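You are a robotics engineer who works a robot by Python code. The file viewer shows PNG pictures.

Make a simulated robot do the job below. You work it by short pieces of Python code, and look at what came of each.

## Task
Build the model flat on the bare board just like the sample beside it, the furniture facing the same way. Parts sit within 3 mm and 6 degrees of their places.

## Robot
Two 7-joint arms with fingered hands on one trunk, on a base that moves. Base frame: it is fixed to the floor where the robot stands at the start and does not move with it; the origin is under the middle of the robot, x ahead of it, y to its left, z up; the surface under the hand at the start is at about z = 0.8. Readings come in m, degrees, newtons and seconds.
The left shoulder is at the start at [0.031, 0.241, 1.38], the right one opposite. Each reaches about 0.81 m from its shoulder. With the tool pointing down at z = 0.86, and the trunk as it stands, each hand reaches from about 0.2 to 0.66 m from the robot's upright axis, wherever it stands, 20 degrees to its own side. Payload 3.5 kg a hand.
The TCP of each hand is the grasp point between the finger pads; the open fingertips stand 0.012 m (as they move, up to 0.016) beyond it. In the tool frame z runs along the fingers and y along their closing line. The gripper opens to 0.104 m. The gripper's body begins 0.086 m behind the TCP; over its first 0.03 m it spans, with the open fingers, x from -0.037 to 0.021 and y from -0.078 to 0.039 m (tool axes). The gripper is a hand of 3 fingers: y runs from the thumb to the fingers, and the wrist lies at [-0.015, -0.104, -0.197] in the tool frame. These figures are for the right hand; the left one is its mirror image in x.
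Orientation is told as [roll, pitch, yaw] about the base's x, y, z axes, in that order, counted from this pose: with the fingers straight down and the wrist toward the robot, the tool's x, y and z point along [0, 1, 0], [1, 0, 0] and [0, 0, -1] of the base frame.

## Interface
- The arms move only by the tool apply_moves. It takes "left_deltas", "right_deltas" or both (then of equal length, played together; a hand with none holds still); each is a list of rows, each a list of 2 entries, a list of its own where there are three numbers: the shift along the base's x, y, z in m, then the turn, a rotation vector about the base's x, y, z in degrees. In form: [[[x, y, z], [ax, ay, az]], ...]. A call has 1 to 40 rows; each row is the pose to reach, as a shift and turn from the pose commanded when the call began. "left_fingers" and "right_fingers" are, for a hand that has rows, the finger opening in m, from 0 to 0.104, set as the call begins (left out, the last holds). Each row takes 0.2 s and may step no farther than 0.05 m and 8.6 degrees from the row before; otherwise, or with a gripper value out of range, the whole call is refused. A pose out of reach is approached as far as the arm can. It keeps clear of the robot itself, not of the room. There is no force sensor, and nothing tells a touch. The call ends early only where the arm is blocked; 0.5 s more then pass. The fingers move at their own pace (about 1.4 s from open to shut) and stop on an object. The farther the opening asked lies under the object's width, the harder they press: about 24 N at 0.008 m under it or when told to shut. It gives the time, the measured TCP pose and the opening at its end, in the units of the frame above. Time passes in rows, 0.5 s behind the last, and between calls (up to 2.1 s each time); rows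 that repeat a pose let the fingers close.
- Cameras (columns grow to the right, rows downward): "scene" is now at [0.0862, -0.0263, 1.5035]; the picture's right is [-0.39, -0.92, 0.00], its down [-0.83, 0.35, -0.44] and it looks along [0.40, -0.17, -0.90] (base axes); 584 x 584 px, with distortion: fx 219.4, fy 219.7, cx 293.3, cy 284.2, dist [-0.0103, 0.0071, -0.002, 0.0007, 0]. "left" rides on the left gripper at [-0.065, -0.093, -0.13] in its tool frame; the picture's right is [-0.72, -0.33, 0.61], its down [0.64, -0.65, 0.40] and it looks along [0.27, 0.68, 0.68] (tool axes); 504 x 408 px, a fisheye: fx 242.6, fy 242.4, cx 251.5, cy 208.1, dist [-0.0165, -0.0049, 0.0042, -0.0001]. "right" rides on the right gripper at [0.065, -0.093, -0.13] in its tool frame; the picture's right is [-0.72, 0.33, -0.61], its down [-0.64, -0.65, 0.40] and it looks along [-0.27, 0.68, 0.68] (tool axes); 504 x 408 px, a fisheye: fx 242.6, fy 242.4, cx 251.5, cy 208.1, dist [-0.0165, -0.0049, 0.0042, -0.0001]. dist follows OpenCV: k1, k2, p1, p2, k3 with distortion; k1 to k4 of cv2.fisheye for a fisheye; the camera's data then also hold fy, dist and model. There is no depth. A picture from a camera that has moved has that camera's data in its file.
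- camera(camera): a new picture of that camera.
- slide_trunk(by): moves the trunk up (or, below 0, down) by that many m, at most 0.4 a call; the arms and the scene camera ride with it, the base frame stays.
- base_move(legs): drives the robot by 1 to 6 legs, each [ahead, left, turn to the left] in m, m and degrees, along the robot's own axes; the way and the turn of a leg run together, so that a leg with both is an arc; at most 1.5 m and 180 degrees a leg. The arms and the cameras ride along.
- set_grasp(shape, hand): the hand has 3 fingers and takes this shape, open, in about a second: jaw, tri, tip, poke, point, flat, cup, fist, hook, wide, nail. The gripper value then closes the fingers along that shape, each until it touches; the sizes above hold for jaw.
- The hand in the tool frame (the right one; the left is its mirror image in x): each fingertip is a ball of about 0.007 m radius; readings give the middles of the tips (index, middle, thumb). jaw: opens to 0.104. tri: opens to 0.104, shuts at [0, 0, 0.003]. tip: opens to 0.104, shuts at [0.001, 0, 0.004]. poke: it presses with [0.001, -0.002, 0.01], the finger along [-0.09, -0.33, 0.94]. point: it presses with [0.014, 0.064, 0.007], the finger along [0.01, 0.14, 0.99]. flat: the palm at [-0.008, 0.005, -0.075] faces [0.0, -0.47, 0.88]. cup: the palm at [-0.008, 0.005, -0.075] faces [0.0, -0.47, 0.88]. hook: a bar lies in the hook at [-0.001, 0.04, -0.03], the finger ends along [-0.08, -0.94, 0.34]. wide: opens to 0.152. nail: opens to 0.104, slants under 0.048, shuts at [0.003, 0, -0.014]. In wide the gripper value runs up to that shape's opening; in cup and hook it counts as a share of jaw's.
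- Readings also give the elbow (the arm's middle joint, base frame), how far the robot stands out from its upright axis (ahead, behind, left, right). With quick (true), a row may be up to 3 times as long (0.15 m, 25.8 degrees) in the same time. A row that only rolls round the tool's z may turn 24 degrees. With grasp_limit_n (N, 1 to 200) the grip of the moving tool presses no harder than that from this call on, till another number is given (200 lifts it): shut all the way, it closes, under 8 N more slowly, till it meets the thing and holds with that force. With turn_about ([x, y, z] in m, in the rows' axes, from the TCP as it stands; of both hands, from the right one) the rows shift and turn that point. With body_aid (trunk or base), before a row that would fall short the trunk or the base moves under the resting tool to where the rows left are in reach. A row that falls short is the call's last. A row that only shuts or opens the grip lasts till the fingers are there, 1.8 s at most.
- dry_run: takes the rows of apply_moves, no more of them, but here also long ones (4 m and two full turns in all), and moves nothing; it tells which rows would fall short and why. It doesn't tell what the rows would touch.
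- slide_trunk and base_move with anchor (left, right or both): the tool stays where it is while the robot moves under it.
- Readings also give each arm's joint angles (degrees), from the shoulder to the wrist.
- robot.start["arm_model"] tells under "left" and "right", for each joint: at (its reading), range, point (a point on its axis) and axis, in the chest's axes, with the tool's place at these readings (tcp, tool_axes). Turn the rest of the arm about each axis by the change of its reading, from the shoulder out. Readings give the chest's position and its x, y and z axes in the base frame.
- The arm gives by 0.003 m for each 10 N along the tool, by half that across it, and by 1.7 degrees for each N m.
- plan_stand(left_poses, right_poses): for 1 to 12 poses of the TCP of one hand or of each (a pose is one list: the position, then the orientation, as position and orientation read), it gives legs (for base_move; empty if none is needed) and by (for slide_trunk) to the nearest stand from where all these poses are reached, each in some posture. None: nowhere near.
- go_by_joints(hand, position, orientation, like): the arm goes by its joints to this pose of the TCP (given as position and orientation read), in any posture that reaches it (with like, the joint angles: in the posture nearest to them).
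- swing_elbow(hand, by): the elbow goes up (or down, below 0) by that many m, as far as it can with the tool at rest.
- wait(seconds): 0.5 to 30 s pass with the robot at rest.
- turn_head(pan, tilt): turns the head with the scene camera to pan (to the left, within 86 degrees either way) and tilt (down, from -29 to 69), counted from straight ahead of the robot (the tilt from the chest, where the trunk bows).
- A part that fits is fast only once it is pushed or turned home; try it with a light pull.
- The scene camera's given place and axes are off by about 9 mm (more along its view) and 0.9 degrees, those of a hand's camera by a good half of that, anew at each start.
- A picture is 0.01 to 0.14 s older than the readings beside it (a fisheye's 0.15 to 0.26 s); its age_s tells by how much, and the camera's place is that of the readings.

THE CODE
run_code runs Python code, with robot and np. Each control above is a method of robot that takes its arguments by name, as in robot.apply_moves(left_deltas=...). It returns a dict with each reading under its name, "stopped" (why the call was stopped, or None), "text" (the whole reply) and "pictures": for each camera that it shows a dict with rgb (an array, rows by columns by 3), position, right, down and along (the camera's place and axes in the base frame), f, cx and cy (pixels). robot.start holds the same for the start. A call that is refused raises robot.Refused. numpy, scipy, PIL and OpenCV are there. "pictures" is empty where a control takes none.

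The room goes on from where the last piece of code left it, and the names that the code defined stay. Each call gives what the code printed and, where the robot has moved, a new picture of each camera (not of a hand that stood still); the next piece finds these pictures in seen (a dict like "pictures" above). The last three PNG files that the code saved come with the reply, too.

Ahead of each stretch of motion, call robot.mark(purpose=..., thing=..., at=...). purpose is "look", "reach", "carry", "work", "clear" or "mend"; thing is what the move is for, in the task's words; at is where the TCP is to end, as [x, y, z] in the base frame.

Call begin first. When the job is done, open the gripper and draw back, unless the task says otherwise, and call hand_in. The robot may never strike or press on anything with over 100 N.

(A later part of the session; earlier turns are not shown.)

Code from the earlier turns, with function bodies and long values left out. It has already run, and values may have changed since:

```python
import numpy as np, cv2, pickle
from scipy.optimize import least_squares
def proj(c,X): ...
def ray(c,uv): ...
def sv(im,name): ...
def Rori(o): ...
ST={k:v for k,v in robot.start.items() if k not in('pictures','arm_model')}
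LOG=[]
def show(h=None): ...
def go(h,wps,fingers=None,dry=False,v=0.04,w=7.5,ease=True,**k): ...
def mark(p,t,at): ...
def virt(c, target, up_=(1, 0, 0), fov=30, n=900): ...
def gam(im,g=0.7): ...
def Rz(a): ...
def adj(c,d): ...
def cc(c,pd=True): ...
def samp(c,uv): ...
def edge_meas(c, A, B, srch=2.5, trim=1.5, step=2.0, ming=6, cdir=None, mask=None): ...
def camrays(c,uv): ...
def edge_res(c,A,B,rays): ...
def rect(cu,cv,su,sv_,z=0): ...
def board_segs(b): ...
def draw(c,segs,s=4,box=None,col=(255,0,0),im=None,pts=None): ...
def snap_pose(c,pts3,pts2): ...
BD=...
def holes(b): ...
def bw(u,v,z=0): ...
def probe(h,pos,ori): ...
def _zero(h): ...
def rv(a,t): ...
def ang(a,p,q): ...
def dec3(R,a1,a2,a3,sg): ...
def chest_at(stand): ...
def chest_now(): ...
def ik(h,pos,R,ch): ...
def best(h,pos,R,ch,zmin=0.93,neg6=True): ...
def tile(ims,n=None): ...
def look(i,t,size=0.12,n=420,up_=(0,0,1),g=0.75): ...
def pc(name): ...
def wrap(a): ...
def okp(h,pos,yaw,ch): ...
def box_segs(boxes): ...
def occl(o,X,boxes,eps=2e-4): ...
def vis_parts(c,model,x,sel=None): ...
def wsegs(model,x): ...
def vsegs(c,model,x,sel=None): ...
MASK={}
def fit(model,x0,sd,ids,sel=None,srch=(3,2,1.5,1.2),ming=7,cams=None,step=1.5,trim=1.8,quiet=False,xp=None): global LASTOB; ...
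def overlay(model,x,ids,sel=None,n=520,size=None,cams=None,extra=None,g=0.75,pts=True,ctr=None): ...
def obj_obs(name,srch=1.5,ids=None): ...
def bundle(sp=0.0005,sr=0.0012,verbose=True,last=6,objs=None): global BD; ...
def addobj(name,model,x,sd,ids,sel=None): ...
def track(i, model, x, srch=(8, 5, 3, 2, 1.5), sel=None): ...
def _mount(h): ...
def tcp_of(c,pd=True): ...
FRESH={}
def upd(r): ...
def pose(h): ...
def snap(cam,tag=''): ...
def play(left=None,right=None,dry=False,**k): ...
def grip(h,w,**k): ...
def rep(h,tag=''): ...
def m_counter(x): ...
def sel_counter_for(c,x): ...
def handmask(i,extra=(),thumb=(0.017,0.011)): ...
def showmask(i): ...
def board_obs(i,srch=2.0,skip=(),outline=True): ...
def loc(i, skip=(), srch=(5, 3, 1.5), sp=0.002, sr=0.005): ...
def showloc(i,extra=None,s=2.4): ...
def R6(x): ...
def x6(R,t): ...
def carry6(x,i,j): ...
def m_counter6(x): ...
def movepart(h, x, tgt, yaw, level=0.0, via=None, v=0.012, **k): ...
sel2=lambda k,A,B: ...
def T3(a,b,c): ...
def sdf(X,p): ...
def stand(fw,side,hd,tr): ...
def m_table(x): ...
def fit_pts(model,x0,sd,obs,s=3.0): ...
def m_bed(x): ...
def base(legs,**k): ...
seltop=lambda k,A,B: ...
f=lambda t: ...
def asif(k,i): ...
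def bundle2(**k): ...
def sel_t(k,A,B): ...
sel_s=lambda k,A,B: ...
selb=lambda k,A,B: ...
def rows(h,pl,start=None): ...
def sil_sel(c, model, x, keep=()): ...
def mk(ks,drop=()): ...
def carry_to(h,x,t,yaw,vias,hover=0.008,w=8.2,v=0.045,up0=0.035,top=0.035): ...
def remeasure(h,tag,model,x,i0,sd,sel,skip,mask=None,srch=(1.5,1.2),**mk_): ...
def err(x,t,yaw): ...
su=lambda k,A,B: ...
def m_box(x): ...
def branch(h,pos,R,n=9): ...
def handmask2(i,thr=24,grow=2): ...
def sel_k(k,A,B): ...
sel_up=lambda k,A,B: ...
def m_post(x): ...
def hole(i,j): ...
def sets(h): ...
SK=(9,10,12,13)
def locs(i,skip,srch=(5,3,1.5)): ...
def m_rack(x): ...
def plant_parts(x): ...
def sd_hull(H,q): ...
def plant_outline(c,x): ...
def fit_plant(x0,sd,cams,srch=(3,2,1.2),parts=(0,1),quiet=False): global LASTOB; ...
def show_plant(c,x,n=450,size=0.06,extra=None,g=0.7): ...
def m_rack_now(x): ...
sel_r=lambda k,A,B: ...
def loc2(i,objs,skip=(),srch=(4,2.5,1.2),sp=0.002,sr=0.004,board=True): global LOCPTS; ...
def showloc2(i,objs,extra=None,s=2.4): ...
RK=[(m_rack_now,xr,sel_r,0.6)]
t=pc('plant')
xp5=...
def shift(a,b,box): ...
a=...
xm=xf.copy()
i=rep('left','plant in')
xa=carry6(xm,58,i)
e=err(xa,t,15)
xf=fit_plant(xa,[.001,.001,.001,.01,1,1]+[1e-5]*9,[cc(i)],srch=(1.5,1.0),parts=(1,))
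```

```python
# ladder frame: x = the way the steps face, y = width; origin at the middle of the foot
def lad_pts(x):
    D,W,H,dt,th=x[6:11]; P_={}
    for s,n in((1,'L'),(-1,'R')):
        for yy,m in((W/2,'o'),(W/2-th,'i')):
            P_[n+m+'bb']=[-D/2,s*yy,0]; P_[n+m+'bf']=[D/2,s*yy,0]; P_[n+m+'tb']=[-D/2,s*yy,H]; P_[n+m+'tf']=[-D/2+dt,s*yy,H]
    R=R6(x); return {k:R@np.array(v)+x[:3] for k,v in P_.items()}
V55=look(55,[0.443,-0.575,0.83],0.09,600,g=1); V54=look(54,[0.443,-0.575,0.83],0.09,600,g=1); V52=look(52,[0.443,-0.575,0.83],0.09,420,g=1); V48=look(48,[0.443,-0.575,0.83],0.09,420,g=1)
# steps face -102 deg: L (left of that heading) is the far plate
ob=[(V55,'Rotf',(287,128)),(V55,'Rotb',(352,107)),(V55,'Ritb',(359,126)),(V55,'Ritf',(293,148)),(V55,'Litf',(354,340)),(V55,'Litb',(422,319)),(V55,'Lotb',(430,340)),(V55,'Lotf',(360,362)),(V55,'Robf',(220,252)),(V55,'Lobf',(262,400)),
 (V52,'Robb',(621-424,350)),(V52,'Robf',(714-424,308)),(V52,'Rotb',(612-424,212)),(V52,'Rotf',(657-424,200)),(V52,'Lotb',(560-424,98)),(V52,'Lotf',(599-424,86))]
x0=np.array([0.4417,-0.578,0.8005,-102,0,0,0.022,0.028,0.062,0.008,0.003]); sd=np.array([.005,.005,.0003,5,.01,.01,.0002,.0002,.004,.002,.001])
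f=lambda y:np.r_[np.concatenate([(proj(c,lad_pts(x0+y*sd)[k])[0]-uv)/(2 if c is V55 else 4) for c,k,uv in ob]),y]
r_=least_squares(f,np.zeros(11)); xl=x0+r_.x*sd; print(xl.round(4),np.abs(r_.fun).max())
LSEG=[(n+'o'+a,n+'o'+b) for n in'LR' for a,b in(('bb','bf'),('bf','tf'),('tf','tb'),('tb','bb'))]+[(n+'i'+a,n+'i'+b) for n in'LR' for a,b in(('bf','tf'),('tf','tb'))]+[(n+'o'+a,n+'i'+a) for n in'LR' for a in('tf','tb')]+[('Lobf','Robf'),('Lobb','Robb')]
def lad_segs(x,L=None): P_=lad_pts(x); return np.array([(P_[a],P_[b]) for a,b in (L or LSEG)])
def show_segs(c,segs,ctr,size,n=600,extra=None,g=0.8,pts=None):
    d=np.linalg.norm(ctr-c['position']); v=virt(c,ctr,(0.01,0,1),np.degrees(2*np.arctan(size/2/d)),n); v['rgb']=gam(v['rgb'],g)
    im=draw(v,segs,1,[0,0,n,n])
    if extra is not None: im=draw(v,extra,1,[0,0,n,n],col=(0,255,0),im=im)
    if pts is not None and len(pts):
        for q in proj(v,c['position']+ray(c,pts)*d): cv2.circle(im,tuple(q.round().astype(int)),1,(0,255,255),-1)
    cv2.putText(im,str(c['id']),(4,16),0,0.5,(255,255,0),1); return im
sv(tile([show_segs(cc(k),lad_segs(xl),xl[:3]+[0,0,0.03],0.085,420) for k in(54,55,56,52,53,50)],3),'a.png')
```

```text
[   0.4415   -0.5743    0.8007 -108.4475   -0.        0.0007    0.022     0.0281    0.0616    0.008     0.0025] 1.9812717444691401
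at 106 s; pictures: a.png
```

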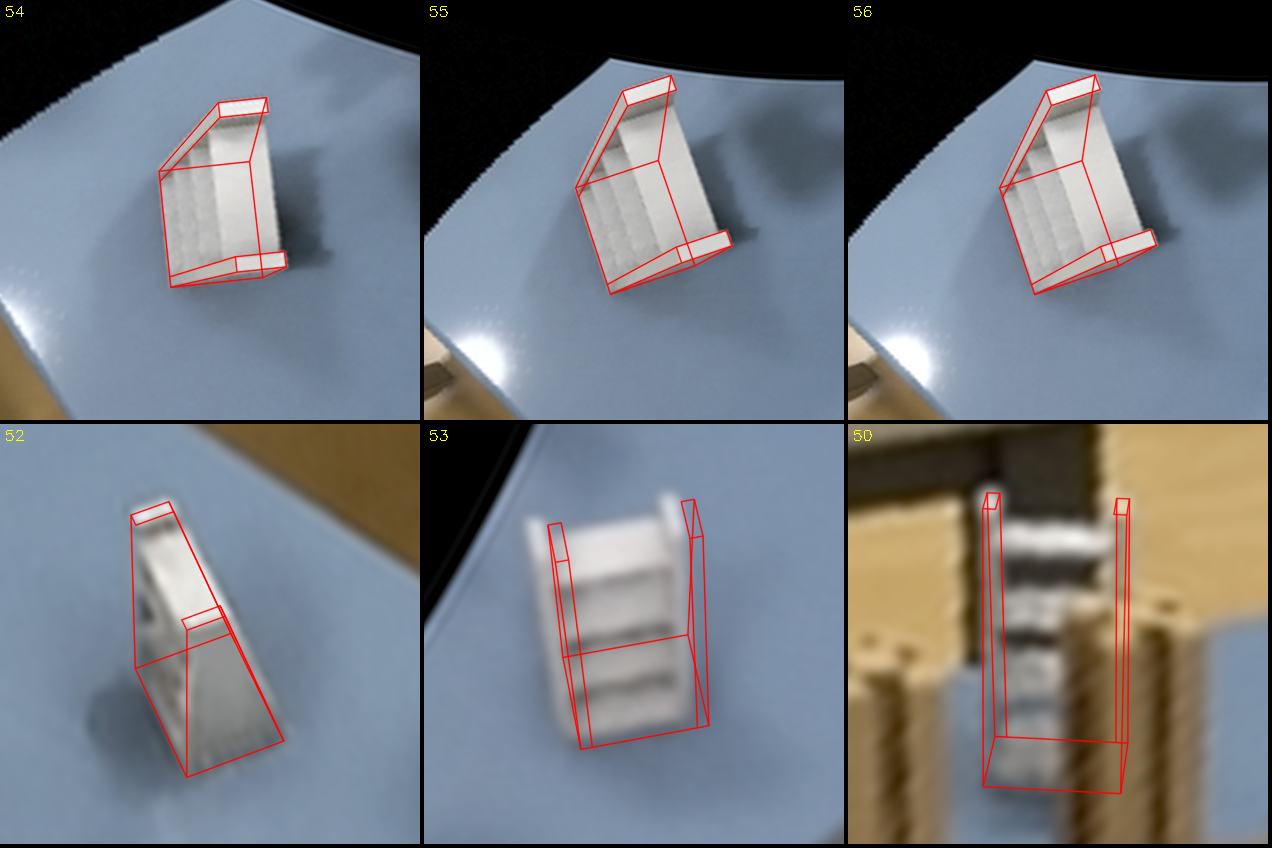

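```python
FRESH['left']=59; p_,R_=pose('left')
yl=xl[3]+90; g=xl[:3]+Rz(xl[3])@[-0.0052,0,0.0495]+Rori([0,0,yl])@[0.001,0,0]
mark('clear','plant',p_+[0,0,0.08])
grip('left',0.042)
go('left',[(p_+[0,0,0.03],None,0.02),([0.575,-0.35,0.935],[0,0,-2])])
r=upd(robot.set_grasp(shape='tip',hand='left')); FRESH.pop('left',None); print(ST['left_fingertips'],ST['left_finger_gap'])
i=rep('left','plant left'); handmask(i); loc2(i,RK,skip=SK+(14,)); sv(showloc2(i,RK),'b.png')
wp=[([0.47,-0.53,0.93],[0,0,yl]),(g+[0,0,0.06],None),(g+[0,0,0.032],None,0.025)]
r=go('left',wp+[(g,None)],dry=True)
if r['text'].startswith('every'):
    mark('reach','ladder',g)
    go('left',wp,fingers=0.046)
    i=rep('left','ladder hover'); print(ST['left_fingertips']); handmask(i); loc2(i,RK,skip=SK+(14,))
    sv(show_segs(cc(i),lad_segs(xl),xl[:3]+[0,0,0.04],0.1,800),'a.png')
```

```text
["left joints allow a turn about the tool's z of: [240.0, -70.0]"]
["left joints allow a turn about the tool's z of: [250.0, -10.0]"]
[[-0.0008, 0.0576, 0.0011], [0.0099, -0.004, -0.0426], [-0.0004, -0.059, 0.0019]] 0.0936
pic 60 plant left tcp [ 0.5753 -0.3473  0.9348] [-0.1   0.18 -1.98] read [0.5741, -0.3476, 0.9346] [0.0, 0.3, -2.0] gap 0.0936 elbow [0.3998, -0.0888, 1.0068] q [25.3, 34.5, -31.4, 131.2, 9.9, -107.1, 60.6] t 109.7
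loc2 60 n 81 214 med 0.10 out 25 tcp [ 0.5745 -0.3482  0.9345] [-0.01  0.17 -1.91] vs given [-0.8 -0.9 -0.3] [ 0.09 -0.01  0.07]
DRY: every row is in reach
["left joints allow a turn about the tool's z of: [250.0, -20.0]"]
pic 61 ladder hover tcp [ 0.4442 -0.5693  0.8807] [ -0.11  -0.02 -18.26] read [0.4438, -0.5686, 0.8821] [-0.1, -0.1, -18.3] gap 0.0462 elbow [0.3709, -0.2619, 0.9784] q [33.4, 2.7, -63.0, 108.7, -8.8, -104.9, 65.7] t 113.7
[[0.0002, 0.03, 0.0047], [0.0088, -0.0036, -0.0476], [0.0005, -0.031, 0.0024]]
loc2 61 n 13 91 med 0.08 out 0 tcp [ 0.4435 -0.57    0.8831] [ -0.07  -0.13 -18.19] vs given [-0.7 -0.8  2.4] [ 0.04 -0.11  0.06]
at 114 s; pictures: scene, left, b.png, a.png
```

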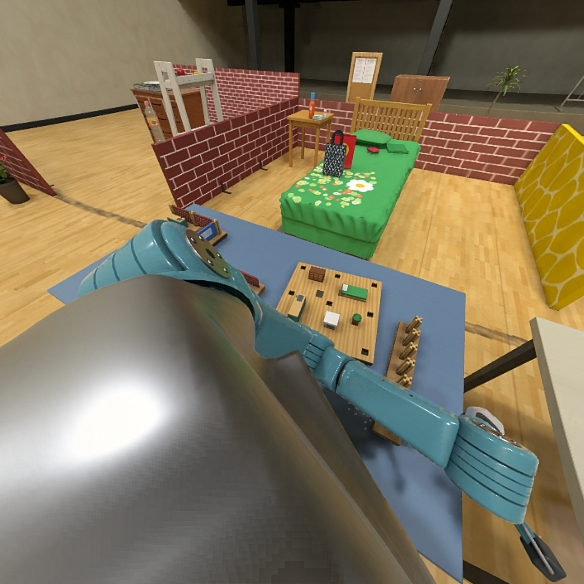

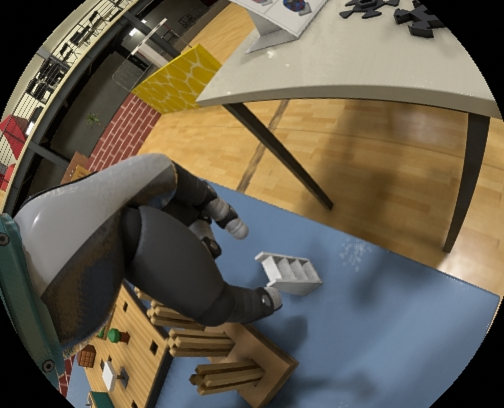

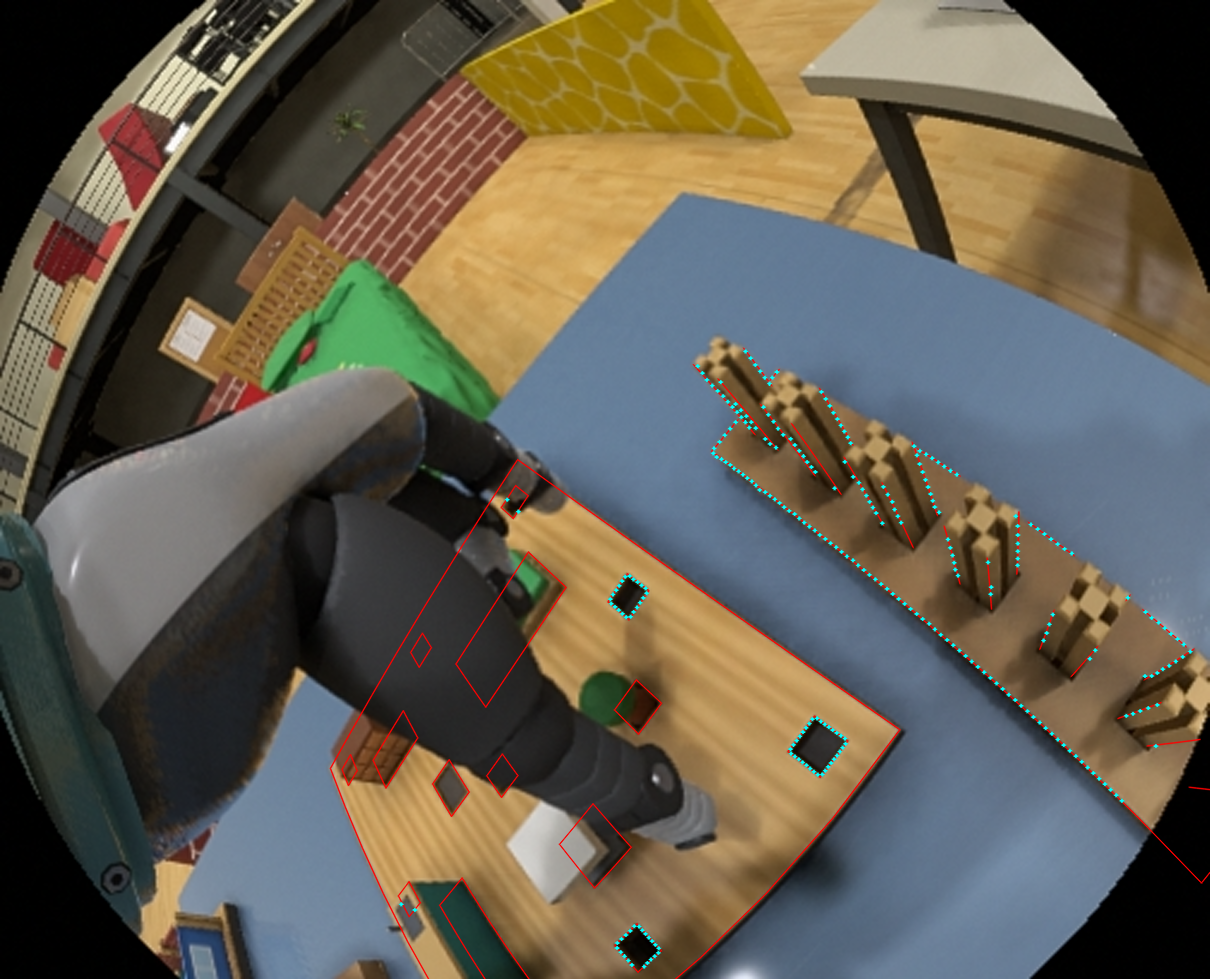

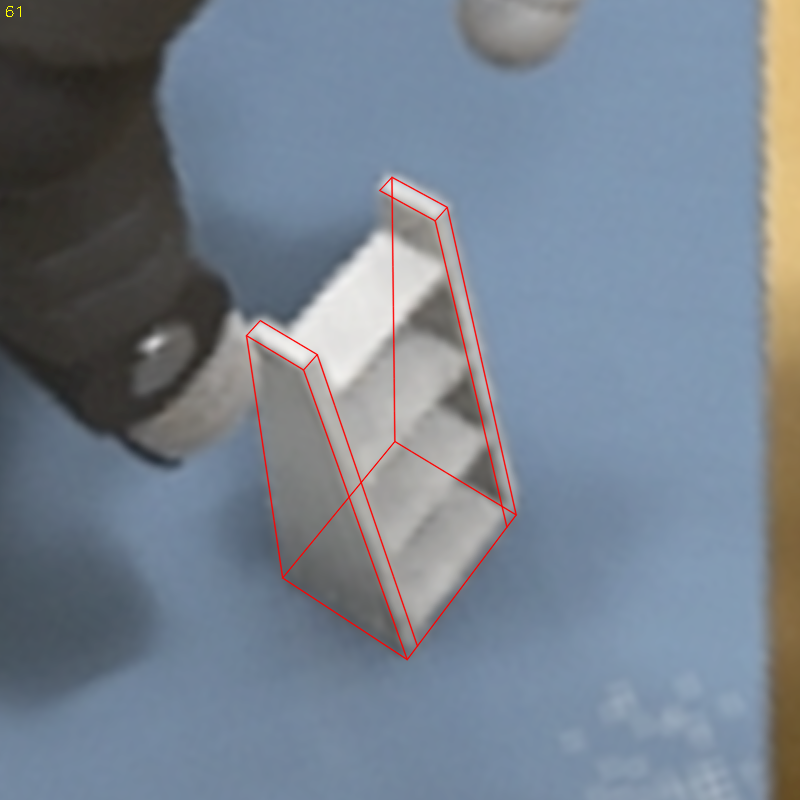

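```python
def fit_segs(fn,x0,sd,c,srch=(2,1.5,1.0),ming=5,step=1.5,trim=1.5,quiet=False,xp=None):
    x=np.array(x0,float); x0=x.copy() if xp is None else np.array(xp,float); sd=np.array(sd,float); global SEGPTS
    for s in srch:
        S=fn(x); ks=[];uv=[]
        for k,(A,B) in enumerate(S):
            m=edge_meas(c,A,B,srch=s,ming=ming,mask=MASK.get(c['id']),step=step,trim=trim); ks+=[k]*len(m); uv+=list(m)
        ks=np.array(ks); SEGPTS=np.array(uv); ry=camrays(c,SEGPTS)
        def res(x): S=fn(x); return edge_res(c,S[ks,0],S[ks,1],ry)
        def f(y): e=res(x0+y*sd)/0.4; return np.r_[np.sign(e)*np.sqrt(np.log1p(e*e)),y]
        r=least_squares(f,(x-x0)/sd); x=x0+r.x*sd
    if not quiet: print('fit',x[:6].round(4),'sd',(np.sqrt(np.diag(np.linalg.inv(r.jac.T@r.jac)))*sd)[:6].round(4),'n',np.bincount(ks),'med %.2f'%np.median(np.abs(res(x))))
    return x
LV=[('Robb','Robf'),('Rotb','Robb'),('Lobf','Lotf'),('Lotf','Lotb'),('Lobf','Robf'),('Robf','Rotf'),('Rotf','Rotb')]
lv=lambda x:lad_segs(x,LV)
SDL=[.003,.003,.0005,3,.01,.01]+[1e-5]*5
handmask(61,thumb=(0.015,0.009))
xl2=fit_segs(lv,xl,SDL,cc(61),srch=(1.2,1.0))
yl=xl2[3]+90; g=xl2[:3]+Rz(xl2[3])@[-0.0052,0,0.0495]+Rori([0,0,yl])@[-0.0003,0,0]
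FRESH['left']=61; mark('reach','ladder',g)
go('left',[(g+[0,0,0.02],[0,0,yl],0.015),(g,None,0.01)])
i=rep('left','ladder around'); handmask(i,thumb=(0.015,0.009)); loc2(i,RK,skip=SK+(14,))
xl3=fit_segs(lv,xl2,SDL,cc(i),srch=(1.5,1.0)); p_,R_=tcp_of(i); e=R_.T@(xl3[:3]+Rz(xl3[3])@[-0.0052,0,0.046]-p_); print('pinch point in tool',e)
a=[show_segs(cc(i),lv(xl3),xl3[:3]+[0,0,0.035],0.09,600,pts=SEGPTS)]
if abs(e[0])<0.0025 and abs(e[1])<0.003:
    grip('left',0.018,grasp_limit_n=10)
    i=rep('left','ladder gripped'); handmask(i,thumb=(0.015,0.009)); loc2(i,RK,skip=SK+(14,)); iL=i; print(ST['left_fingertips'])
    xl4=fit_segs(lv,xl3,[.003,.003,.0005,3,1.5,1.5]+SDL[6:],cc(i),srch=(2,1.5,1.0))
    a+=[show_segs(cc(i),lv(xl4),xl4[:3]+[0,0,0.035],0.09,600,pts=SEGPTS)]
sv(tile(a),'a.png')
```

```text
fit [   0.4407   -0.5749    0.8018 -107.8277   -0.0003    0.0014] sd [0.0002 0.0001 0.0004 0.3061 0.01   0.01  ] n [14 19 18  5  1 30  4] med 0.22
["left joints allow a turn about the tool's z of: [240.0, -30.0]"]
pic 62 ladder around tcp [ 0.4412 -0.5695  0.848 ] [ -0.19  -0.06 -18.25] read [0.443, -0.5685, 0.8497] [-0.1, -0.1, -18.3] gap 0.0462 elbow [0.3647, -0.2536, 0.9728] q [31.0, 3.7, -64.3, 104.9, -10.5, -99.3, 67.5] t 114.9
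loc2 62 n 6 104 med 0.09 out 1 tcp [ 0.4425 -0.5698  0.8496] [ -0.08  -0.12 -18.25] vs given [ 1.3 -0.3  1.6] [ 0.11 -0.05  0.01]
fit [   0.4397   -0.5751    0.8027 -107.7808   -0.0013    0.0016] sd [0.0002 0.0001 0.0003 0.2497 0.01   0.01  ] n [16 21 26  0  5 40  6] med 0.17
pinch point in tool [-0.00064505 -0.00104863  0.00084376]
["left joints allow a turn about the tool's z of: [240.0, -30.0]"]
pic 63 ladder gripped tcp [ 0.4411 -0.5696  0.8482] [ -0.24  -0.06 -18.27] read [0.4429, -0.5686, 0.8499] [-0.1, -0.1, -18.3] gap 0.0251 elbow [0.3647, -0.2536, 0.9728] q [31.0, 3.7, -64.3, 104.9, -10.4, -99.3, 67.5] t 116.2
loc2 63 n 4 115 med 0.10 out 2 tcp [ 0.4423 -0.57    0.8487] [ -0.16  -0.14 -18.28] vs given [ 1.3 -0.4  0.4] [ 0.08 -0.07 -0.01]
[[-0.0006, 0.0185, 0.0043], [0.0096, -0.0046, -0.0531], [-0.0004, -0.0186, 0.0026]]
fit [   0.44     -0.5735    0.8026 -105.1377    0.7468    0.9803] sd [0.0003 0.0001 0.0005 0.2746 0.2387 0.2311] n [15  5 23  0 11 30  4] med 0.19
at 116 s; pictures: scene, left, a.png
```

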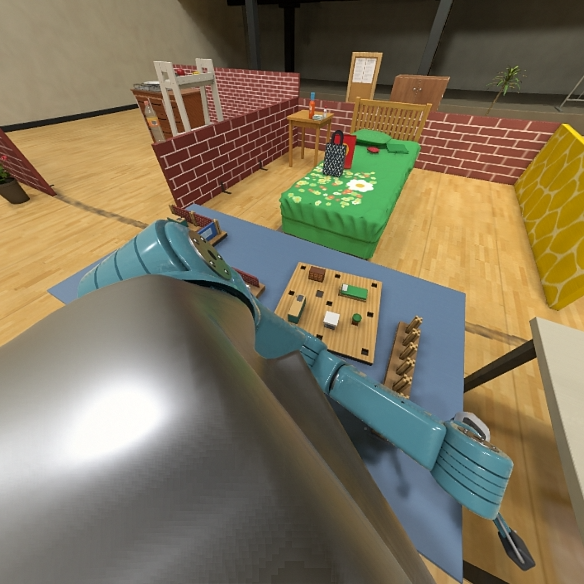

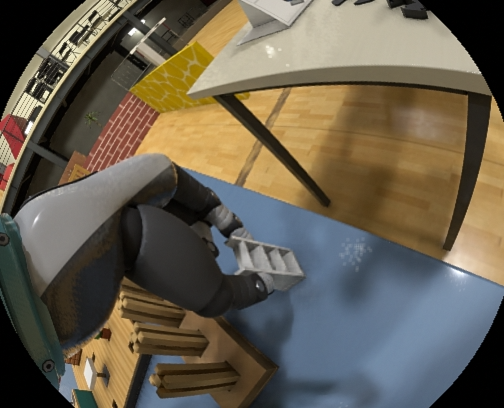

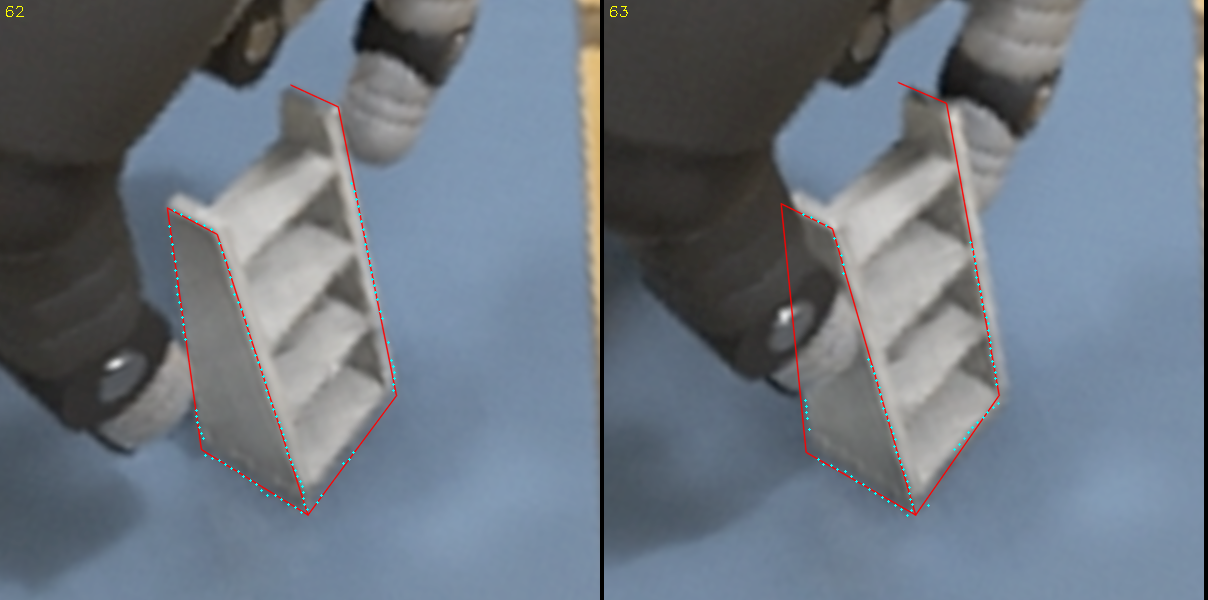

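```python
LV=[('Robb','Robf'),('Rotb','Robb'),('Lobf','Lotf'),('Libf','Litf'),('Robf','Rotf'),('Rotf','Rotb'),('Lobf','Robf')]
xi=xl3.copy(); xi[2]=0.8008; xi[:2]+=[0.0012,0.0006]
p_,R_=tcp_of(63); q=R_.T@(xi[:3]+Rz(xi[3])@[-0.0052,0,0.046]-p_); print(q)
xi[:3]-=R_[:,1]*q[1]
xl4=fit_segs(lv,xi,[.002,.002,.0003,2,.7,.7]+SDL[6:],cc(63),srch=(1.2,1.0,1.0),ming=3)
sv(show_segs(cc(63),lv(xl4),xl4[:3]+[0,0,0.035],0.08,800,pts=SEGPTS),'a.png')
print(R_.T@(xl4[:3]+Rz(xl4[3])@[-0.0052,0,0.046]-p_))
```

```text
[0.00050611 0.00001974 0.00186559]
fit [   0.4404   -0.5749    0.8011 -109.8635    0.2339    0.9094] sd [0.0002 0.0001 0.0003 0.2627 0.215  0.2154] n [15  7 19 26 29  4 12] med 0.17
[-0.00011705 -0.00018317  0.00159311]
at 116 s; pictures: a.png
```

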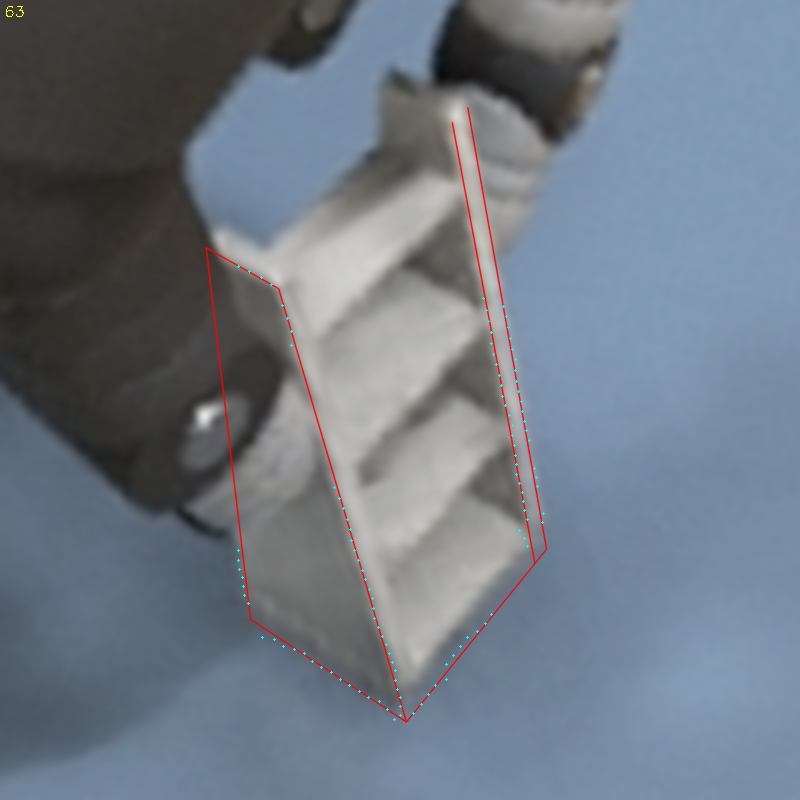

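```python
FRESH['left']=63; t=pc('shelf'); mark('carry','ladder',t+[0,0,0.046])
ok=carry_to('left',xl4,t,BD[3]+90,[([0.455,-0.55,0.955],[0,0,-32]),([0.52,-0.40,0.96],[0,0,-80]),([0.60,-0.21,0.945],[0,0,-142])],up0=0.06,top=0.05)
if ok:
    i=rep('left','ladder over pocket'); handmask(i,thumb=(0.015,0.009)); loc(i,skip=SK+(11,14)); sv(showloc(i),'b.png')
    xa=carry6(xl4,iL,i); err(xa,t,BD[3]+90); print(ST['left_fingertips'])
    xl5=fit_segs(lv,xa,[.001,.001,.0003,1.5,1,1]+SDL[6:],cc(i),srch=(1.2,1.0,1.0),ming=3); err(xl5,t,BD[3]+90)
    sv(tile([show_segs(cc(i),lv(xa),xa[:3]+[0,0,0.03],0.085,650,extra=board_segs(BD)[44:48]),show_segs(cc(i),lv(xl5),xa[:3]+[0,0,0.03],0.085,650,pts=SEGPTS)]),'a.png')
```

```text
DRY: every row is in reach
["left joints allow a turn about the tool's z of: [50.0, -100.0]"]
pic 64 ladder over pocket tcp [ 0.6303 -0.1457  0.8766] [   0.      0.04 -159.14] read [0.6297, -0.1464, 0.8763] [0.1, 0.1, -159.2] gap 0.025 elbow [0.4739, -0.0338, 1.1334] q [54.7, 56.2, -53.6, 62.2, 97.1, -106.5, -132.9] t 121.4
loc 64 n 140 med 0.11 out 0 tcp [ 0.63   -0.1448  0.8782] [   0.05   -0.07 -159.2 ] vs given [-0.3  0.9  1.6] [ 0.05 -0.12 -0.06]
 error u,v,z mm [1.37 2.75 9.8 ] yaw 0.13 tilt [ 0.22 -0.99]
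[[0.0002, 0.0187, 0.0051], [0.0085, -0.0027, -0.0582], [-0.0012, -0.0187, 0.0031]]
fit [  0.6284  -0.1396   0.8307 111.9427   0.5665  -0.7878] sd [0.0001 0.0002 0.0003 0.2761 0.3053 0.1253] n [16  8  0 27 27  5  7] med 0.18
 error u,v,z mm [1.35 3.02 9.9 ] yaw 2.85 tilt [ 0.57 -0.79]
at 121 s; pictures: scene, left, b.png, a.png
```

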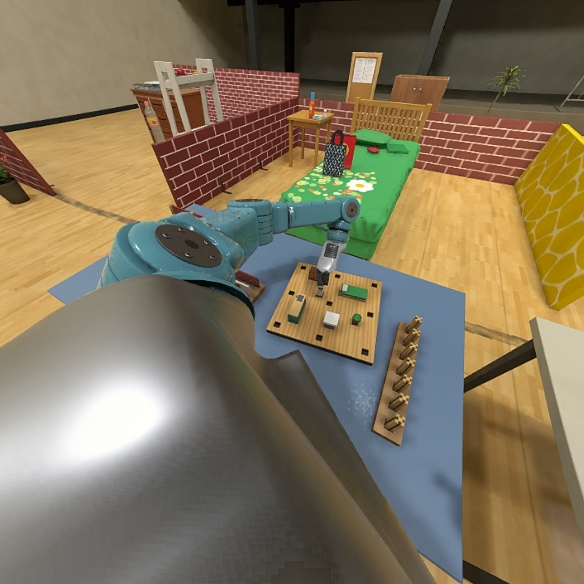

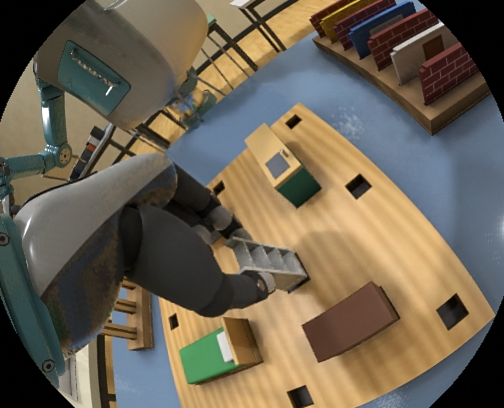

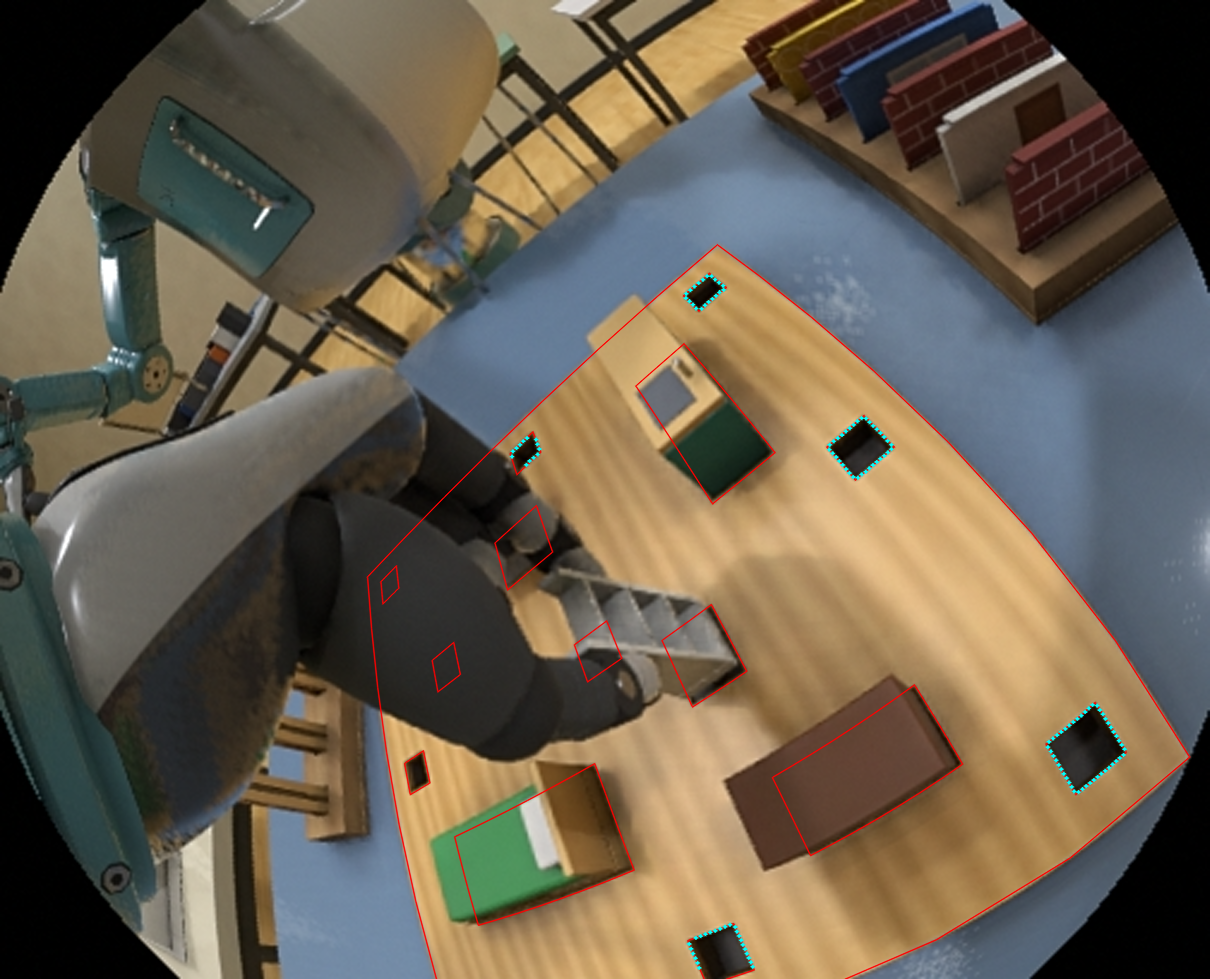

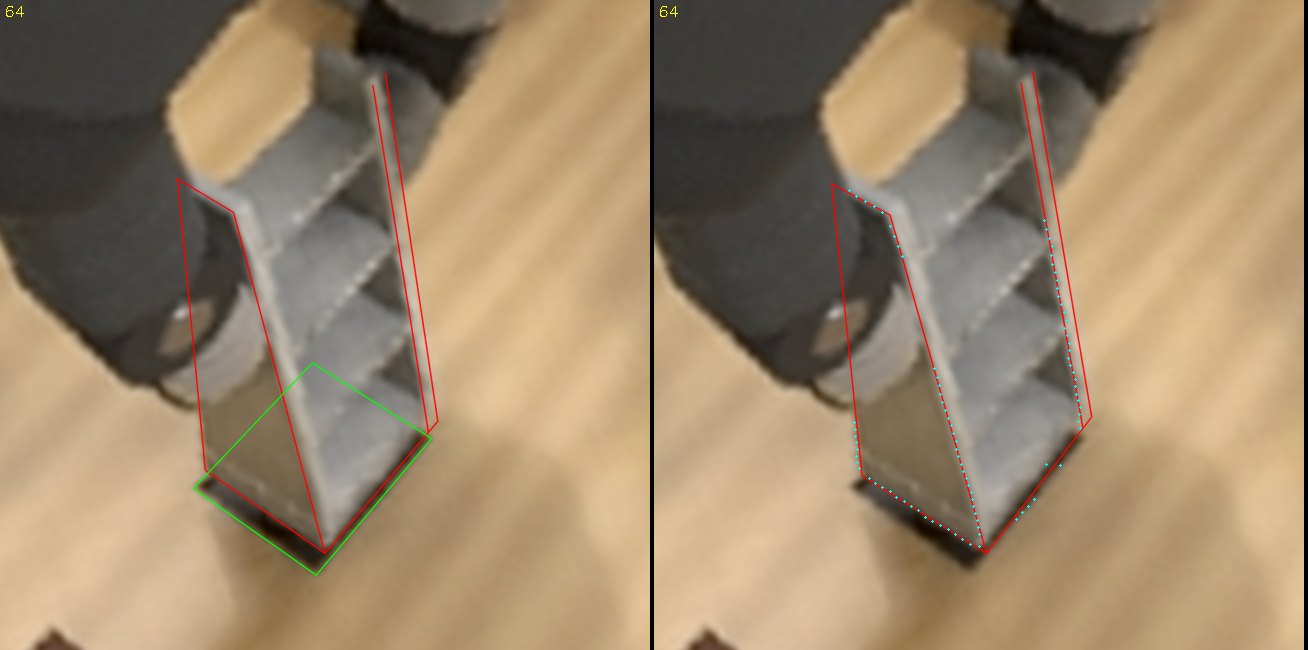

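```python
def lv2(x):
    S=list(lad_segs(x,[('Robb','Robf'),('Rotb','Robb'),('Libf','Litf'),('Robf','Rotf'),('Rotf','Rotb'),('Lobf','Lotf')]))
    D,W,H,dt,th=x[6:11]; h1,h4,ins=x[11:14]; R=R6(x); T=lambda *a:R@np.array(a)+x[:3]; w=W/2-th
    fx=lambda z:D/2+(dt-D)*z/H-ins
    S.append((T(-D/2,-w+0.004,h4),T(-D/2,w,h4))); S.append((T(-D/2,w,h4+0.001),T(-D/2,w,H)))
    for k in range(1,4): z=h1+(h4-h1)*k/3; S.append((T(fx(z),-w+0.008,z),T(fx(z),w,z)))
    S.append((T(fx(h1),-w+0.001,h1),T(fx(h1),w,h1)))
    return np.array(S)
for k in(62,63,64):
    handmask(k,thumb=(0.015,0.009)); MASK[k][225:262,228:300]=0 if k!=62 else MASK[k][225:262,228:300]
    if k!=62: cv2.fillPoly(MASK[k],[np.array([(225,215),(262,215),(256,243),(228,236)])],1)
x0=np.r_[xl2,0.005,0.053,0.0]; x0[2]=0.8008
handmask(61,thumb=(0.015,0.009))
y61=fit_segs(lv2,x0,[.002,.002,.0003,2,.01,.01]+[1e-5]*5+[.003,.003,.001],cc(61),srch=(2,1.5,1.0),ming=3); print(y61[11:])
a=[show_segs(cc(61),lv2(y61),y61[:3]+[0,0,0.03],0.085,650,pts=SEGPTS)]
y64=fit_segs(lv2,np.r_[xl5[:3],BD[3]+91,xl5[4:],y61[11:]],[.001,.001,.0003,2,1,1]+[1e-5]*5+[.0005]*3,cc(64),srch=(1.2,1.0,1.0),ming=3); err(y64,t,BD[3]+90)
a+=[show_segs(cc(64),lv2(y64),y64[:3]+[0,0,0.03],0.085,650,pts=SEGPTS)]
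sv(tile(a),'a.png')
```

```text
fit [   0.4408   -0.5749    0.8011 -108.0366   -0.0012    0.0015] sd [0.0002 0.0001 0.0003 0.2545 0.01   0.01  ] n [14 19 27 30  4 18 13  1  9  9 10 13] med 0.17
[ 0.00569819  0.05560302 -0.00068375]
fit [  0.6284  -0.1395   0.8306 111.9615   0.6407  -0.7858] sd [0.0001 0.0002 0.0003 0.2412 0.2548 0.121 ] n [16  9 38 29  5  0 10  2  5  9  4 14] med 0.19
 error u,v,z mm [1.36 3.12 9.78] yaw 2.87 tilt [ 0.64 -0.79]
at 121 s; pictures: a.png
```

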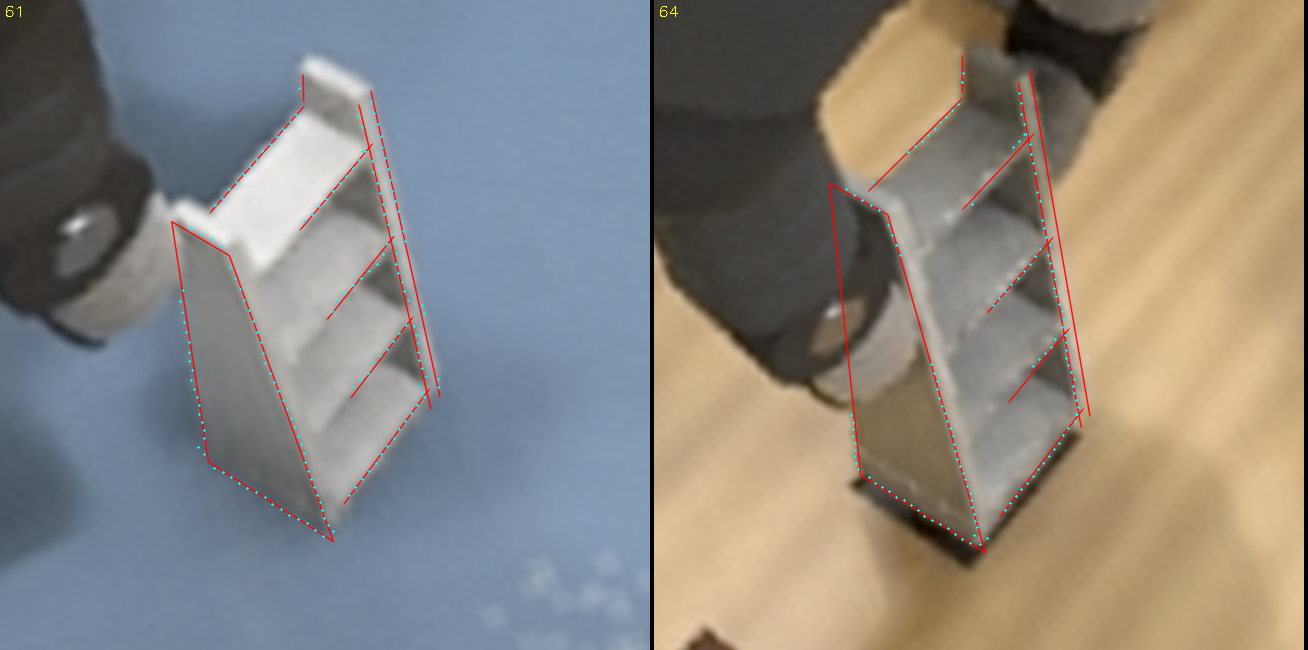

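```python
import inspect
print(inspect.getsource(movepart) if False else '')
import glob
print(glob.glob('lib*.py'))
t=pc('shelf'); print(t, np.round(y64,4))
print(FRESH, ST.keys() if hasattr(ST,'keys') else ST)
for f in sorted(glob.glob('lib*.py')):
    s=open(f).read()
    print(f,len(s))
```

```text
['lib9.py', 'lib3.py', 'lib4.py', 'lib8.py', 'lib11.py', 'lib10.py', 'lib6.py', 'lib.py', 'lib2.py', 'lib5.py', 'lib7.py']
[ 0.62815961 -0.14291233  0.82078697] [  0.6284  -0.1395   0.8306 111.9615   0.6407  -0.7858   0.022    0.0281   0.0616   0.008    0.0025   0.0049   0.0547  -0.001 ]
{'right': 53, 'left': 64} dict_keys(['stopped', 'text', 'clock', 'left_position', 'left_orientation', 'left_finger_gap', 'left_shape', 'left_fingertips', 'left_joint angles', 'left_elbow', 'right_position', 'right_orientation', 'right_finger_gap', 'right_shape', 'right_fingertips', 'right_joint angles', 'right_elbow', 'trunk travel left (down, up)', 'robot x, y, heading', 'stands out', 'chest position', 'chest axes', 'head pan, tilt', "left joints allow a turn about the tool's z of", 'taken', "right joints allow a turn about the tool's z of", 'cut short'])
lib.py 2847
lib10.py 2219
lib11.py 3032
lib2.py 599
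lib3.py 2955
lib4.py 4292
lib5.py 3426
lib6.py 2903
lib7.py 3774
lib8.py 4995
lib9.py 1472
at 121 s; pictures: none, as the robot has not moved
```

```python
t=pc('shelf')
mark('carry','ladder',t+[0,0,0.05])
movepart('left',y64,t+[0,0,0.0015],BD[3]+90,level=0.5,v=0.004,ease=False)
i=rep('left','ladder rim'); MASK[i]=MASK[64].copy(); loc(i,skip=SK+(11,14))
xa=carry6(y64,64,i); print(xa[:6].round(4)); err(xa,t,BD[3]+90)
yb=fit_segs(lv2,xa,[.001,.001,.0003,2,1,1]+[1e-5]*5+[.0005]*3,cc(i),srch=(1.2,1,1),ming=3); err(yb,t,BD[3]+90)
sv(np.hstack([show_segs(cc(i),lv2(yb),t+[0,0,0.03],0.10,n=600,extra=board_segs(BD)[44:48],pts=SEGPTS),look(i,t+[0,0,0.005],0.06,600)['rgb']]),'a.png')
```

```text
["left joints allow a turn about the tool's z of: [50.0, -110.0]"]
pic 65 ladder rim tcp [ 0.6289 -0.1501  0.8672] [   0.15   -0.46 -161.84] read [0.6304, -0.1503, 0.8687] [0.2, -0.4, -161.9] gap 0.025 elbow [0.4773, -0.0425, 1.1234] q [55.0, 54.4, -54.4, 60.4, 95.7, -107.1, -135.9] t 122.3
loc 65 n 135 med 0.12 out 0 tcp [ 0.6302 -0.1483  0.8697] [   0.09   -0.06 -161.3 ] vs given [1.3 1.8 2.4] [-0.06  0.41  0.54]
[  0.6288  -0.143    0.822  109.8577   0.5803  -0.8355]
 error u,v,z mm [ 0.58 -0.28  1.25] yaw 0.76 tilt [ 0.58 -0.84]
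fit [  0.6289  -0.1409   0.8223 110.2892   2.7616  -0.8765] sd [0.0001 0.0002 0.0003 0.2429 0.2648 0.1306] n [16 10 36 31  5  6  9  2 10  9 10 14] med 0.22
 error u,v,z mm [1.35 1.67 1.49] yaw 1.19 tilt [ 2.76 -0.88]
at 122 s; pictures: scene, left, a.png
```

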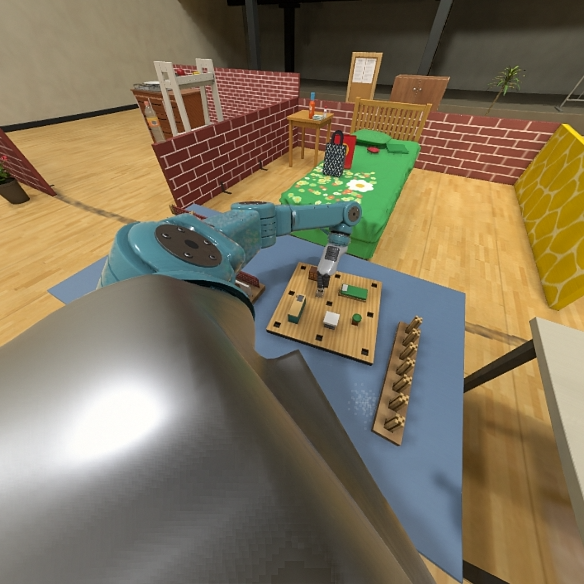

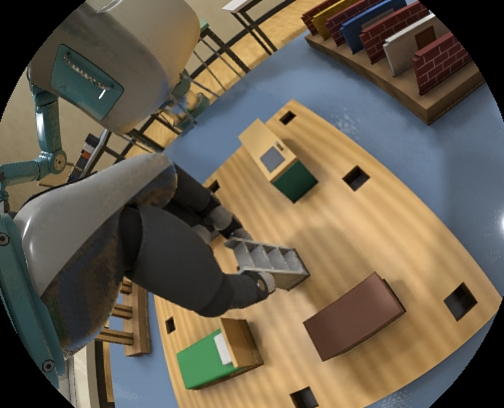

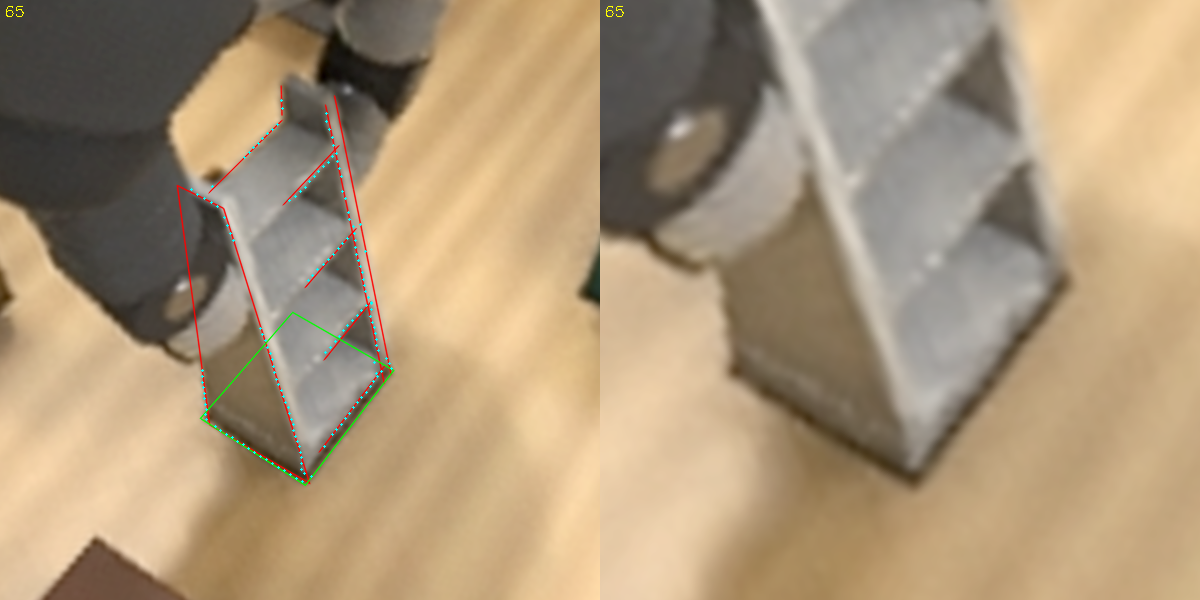

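```python
a=asif(64,65); 
def vw(c,t,size,n=600):
    d=np.linalg.norm(np.array(t)-c['position']); v=virt(c,t,(0.01,0,1),np.degrees(2*np.arctan(size/2/d)),n); return np.ascontiguousarray(gam(v['rgb'],0.75))
ctr=t+[0,0,0.025]
A=show_segs(a,lv2(xa),ctr,0.085,n=600); B=show_segs(cc(65),lv2(xa),ctr,0.085,n=600,extra=board_segs(BD)[44:48])
sv(np.vstack([np.hstack([A,B]),np.hstack([vw(a,ctr,0.085),vw(cc(65),ctr,0.085)])]),'a.png')
lv3=lambda x:lv2(x)[[1,2,3,4,5,6,7,8,9,10,11]]
for c in (a,cc(65)):
    y=fit_segs(lv3,xa,[.001,.001,.0003,2,1,1]+[1e-5]*5+[.0005]*3,c,srch=(1.2,1,1),ming=3); err(y,t,BD[3]+90)
```

```text
fit [  0.6289  -0.1429   0.8221 109.9882   0.6342  -0.9595] sd [0.0002 0.0004 0.0003 0.2593 0.3326 0.2044] n [ 9 38 29  5  0 10  2  6  9  9 15] med 0.18
 error u,v,z mm [ 0.66 -0.25  1.35] yaw 0.89 tilt [ 0.63 -0.96]
fit [  0.6277  -0.143    0.8221 109.8868   1.0672   0.1159] sd [0.0002 0.0004 0.0003 0.2717 0.3736 0.2089] n [ 8 35 29  5  2 10  2  9  9 10  1] med 0.17
 error u,v,z mm [-0.47  0.04  1.34] yaw 0.79 tilt [1.07 0.12]
at 122 s; pictures: a.png
```

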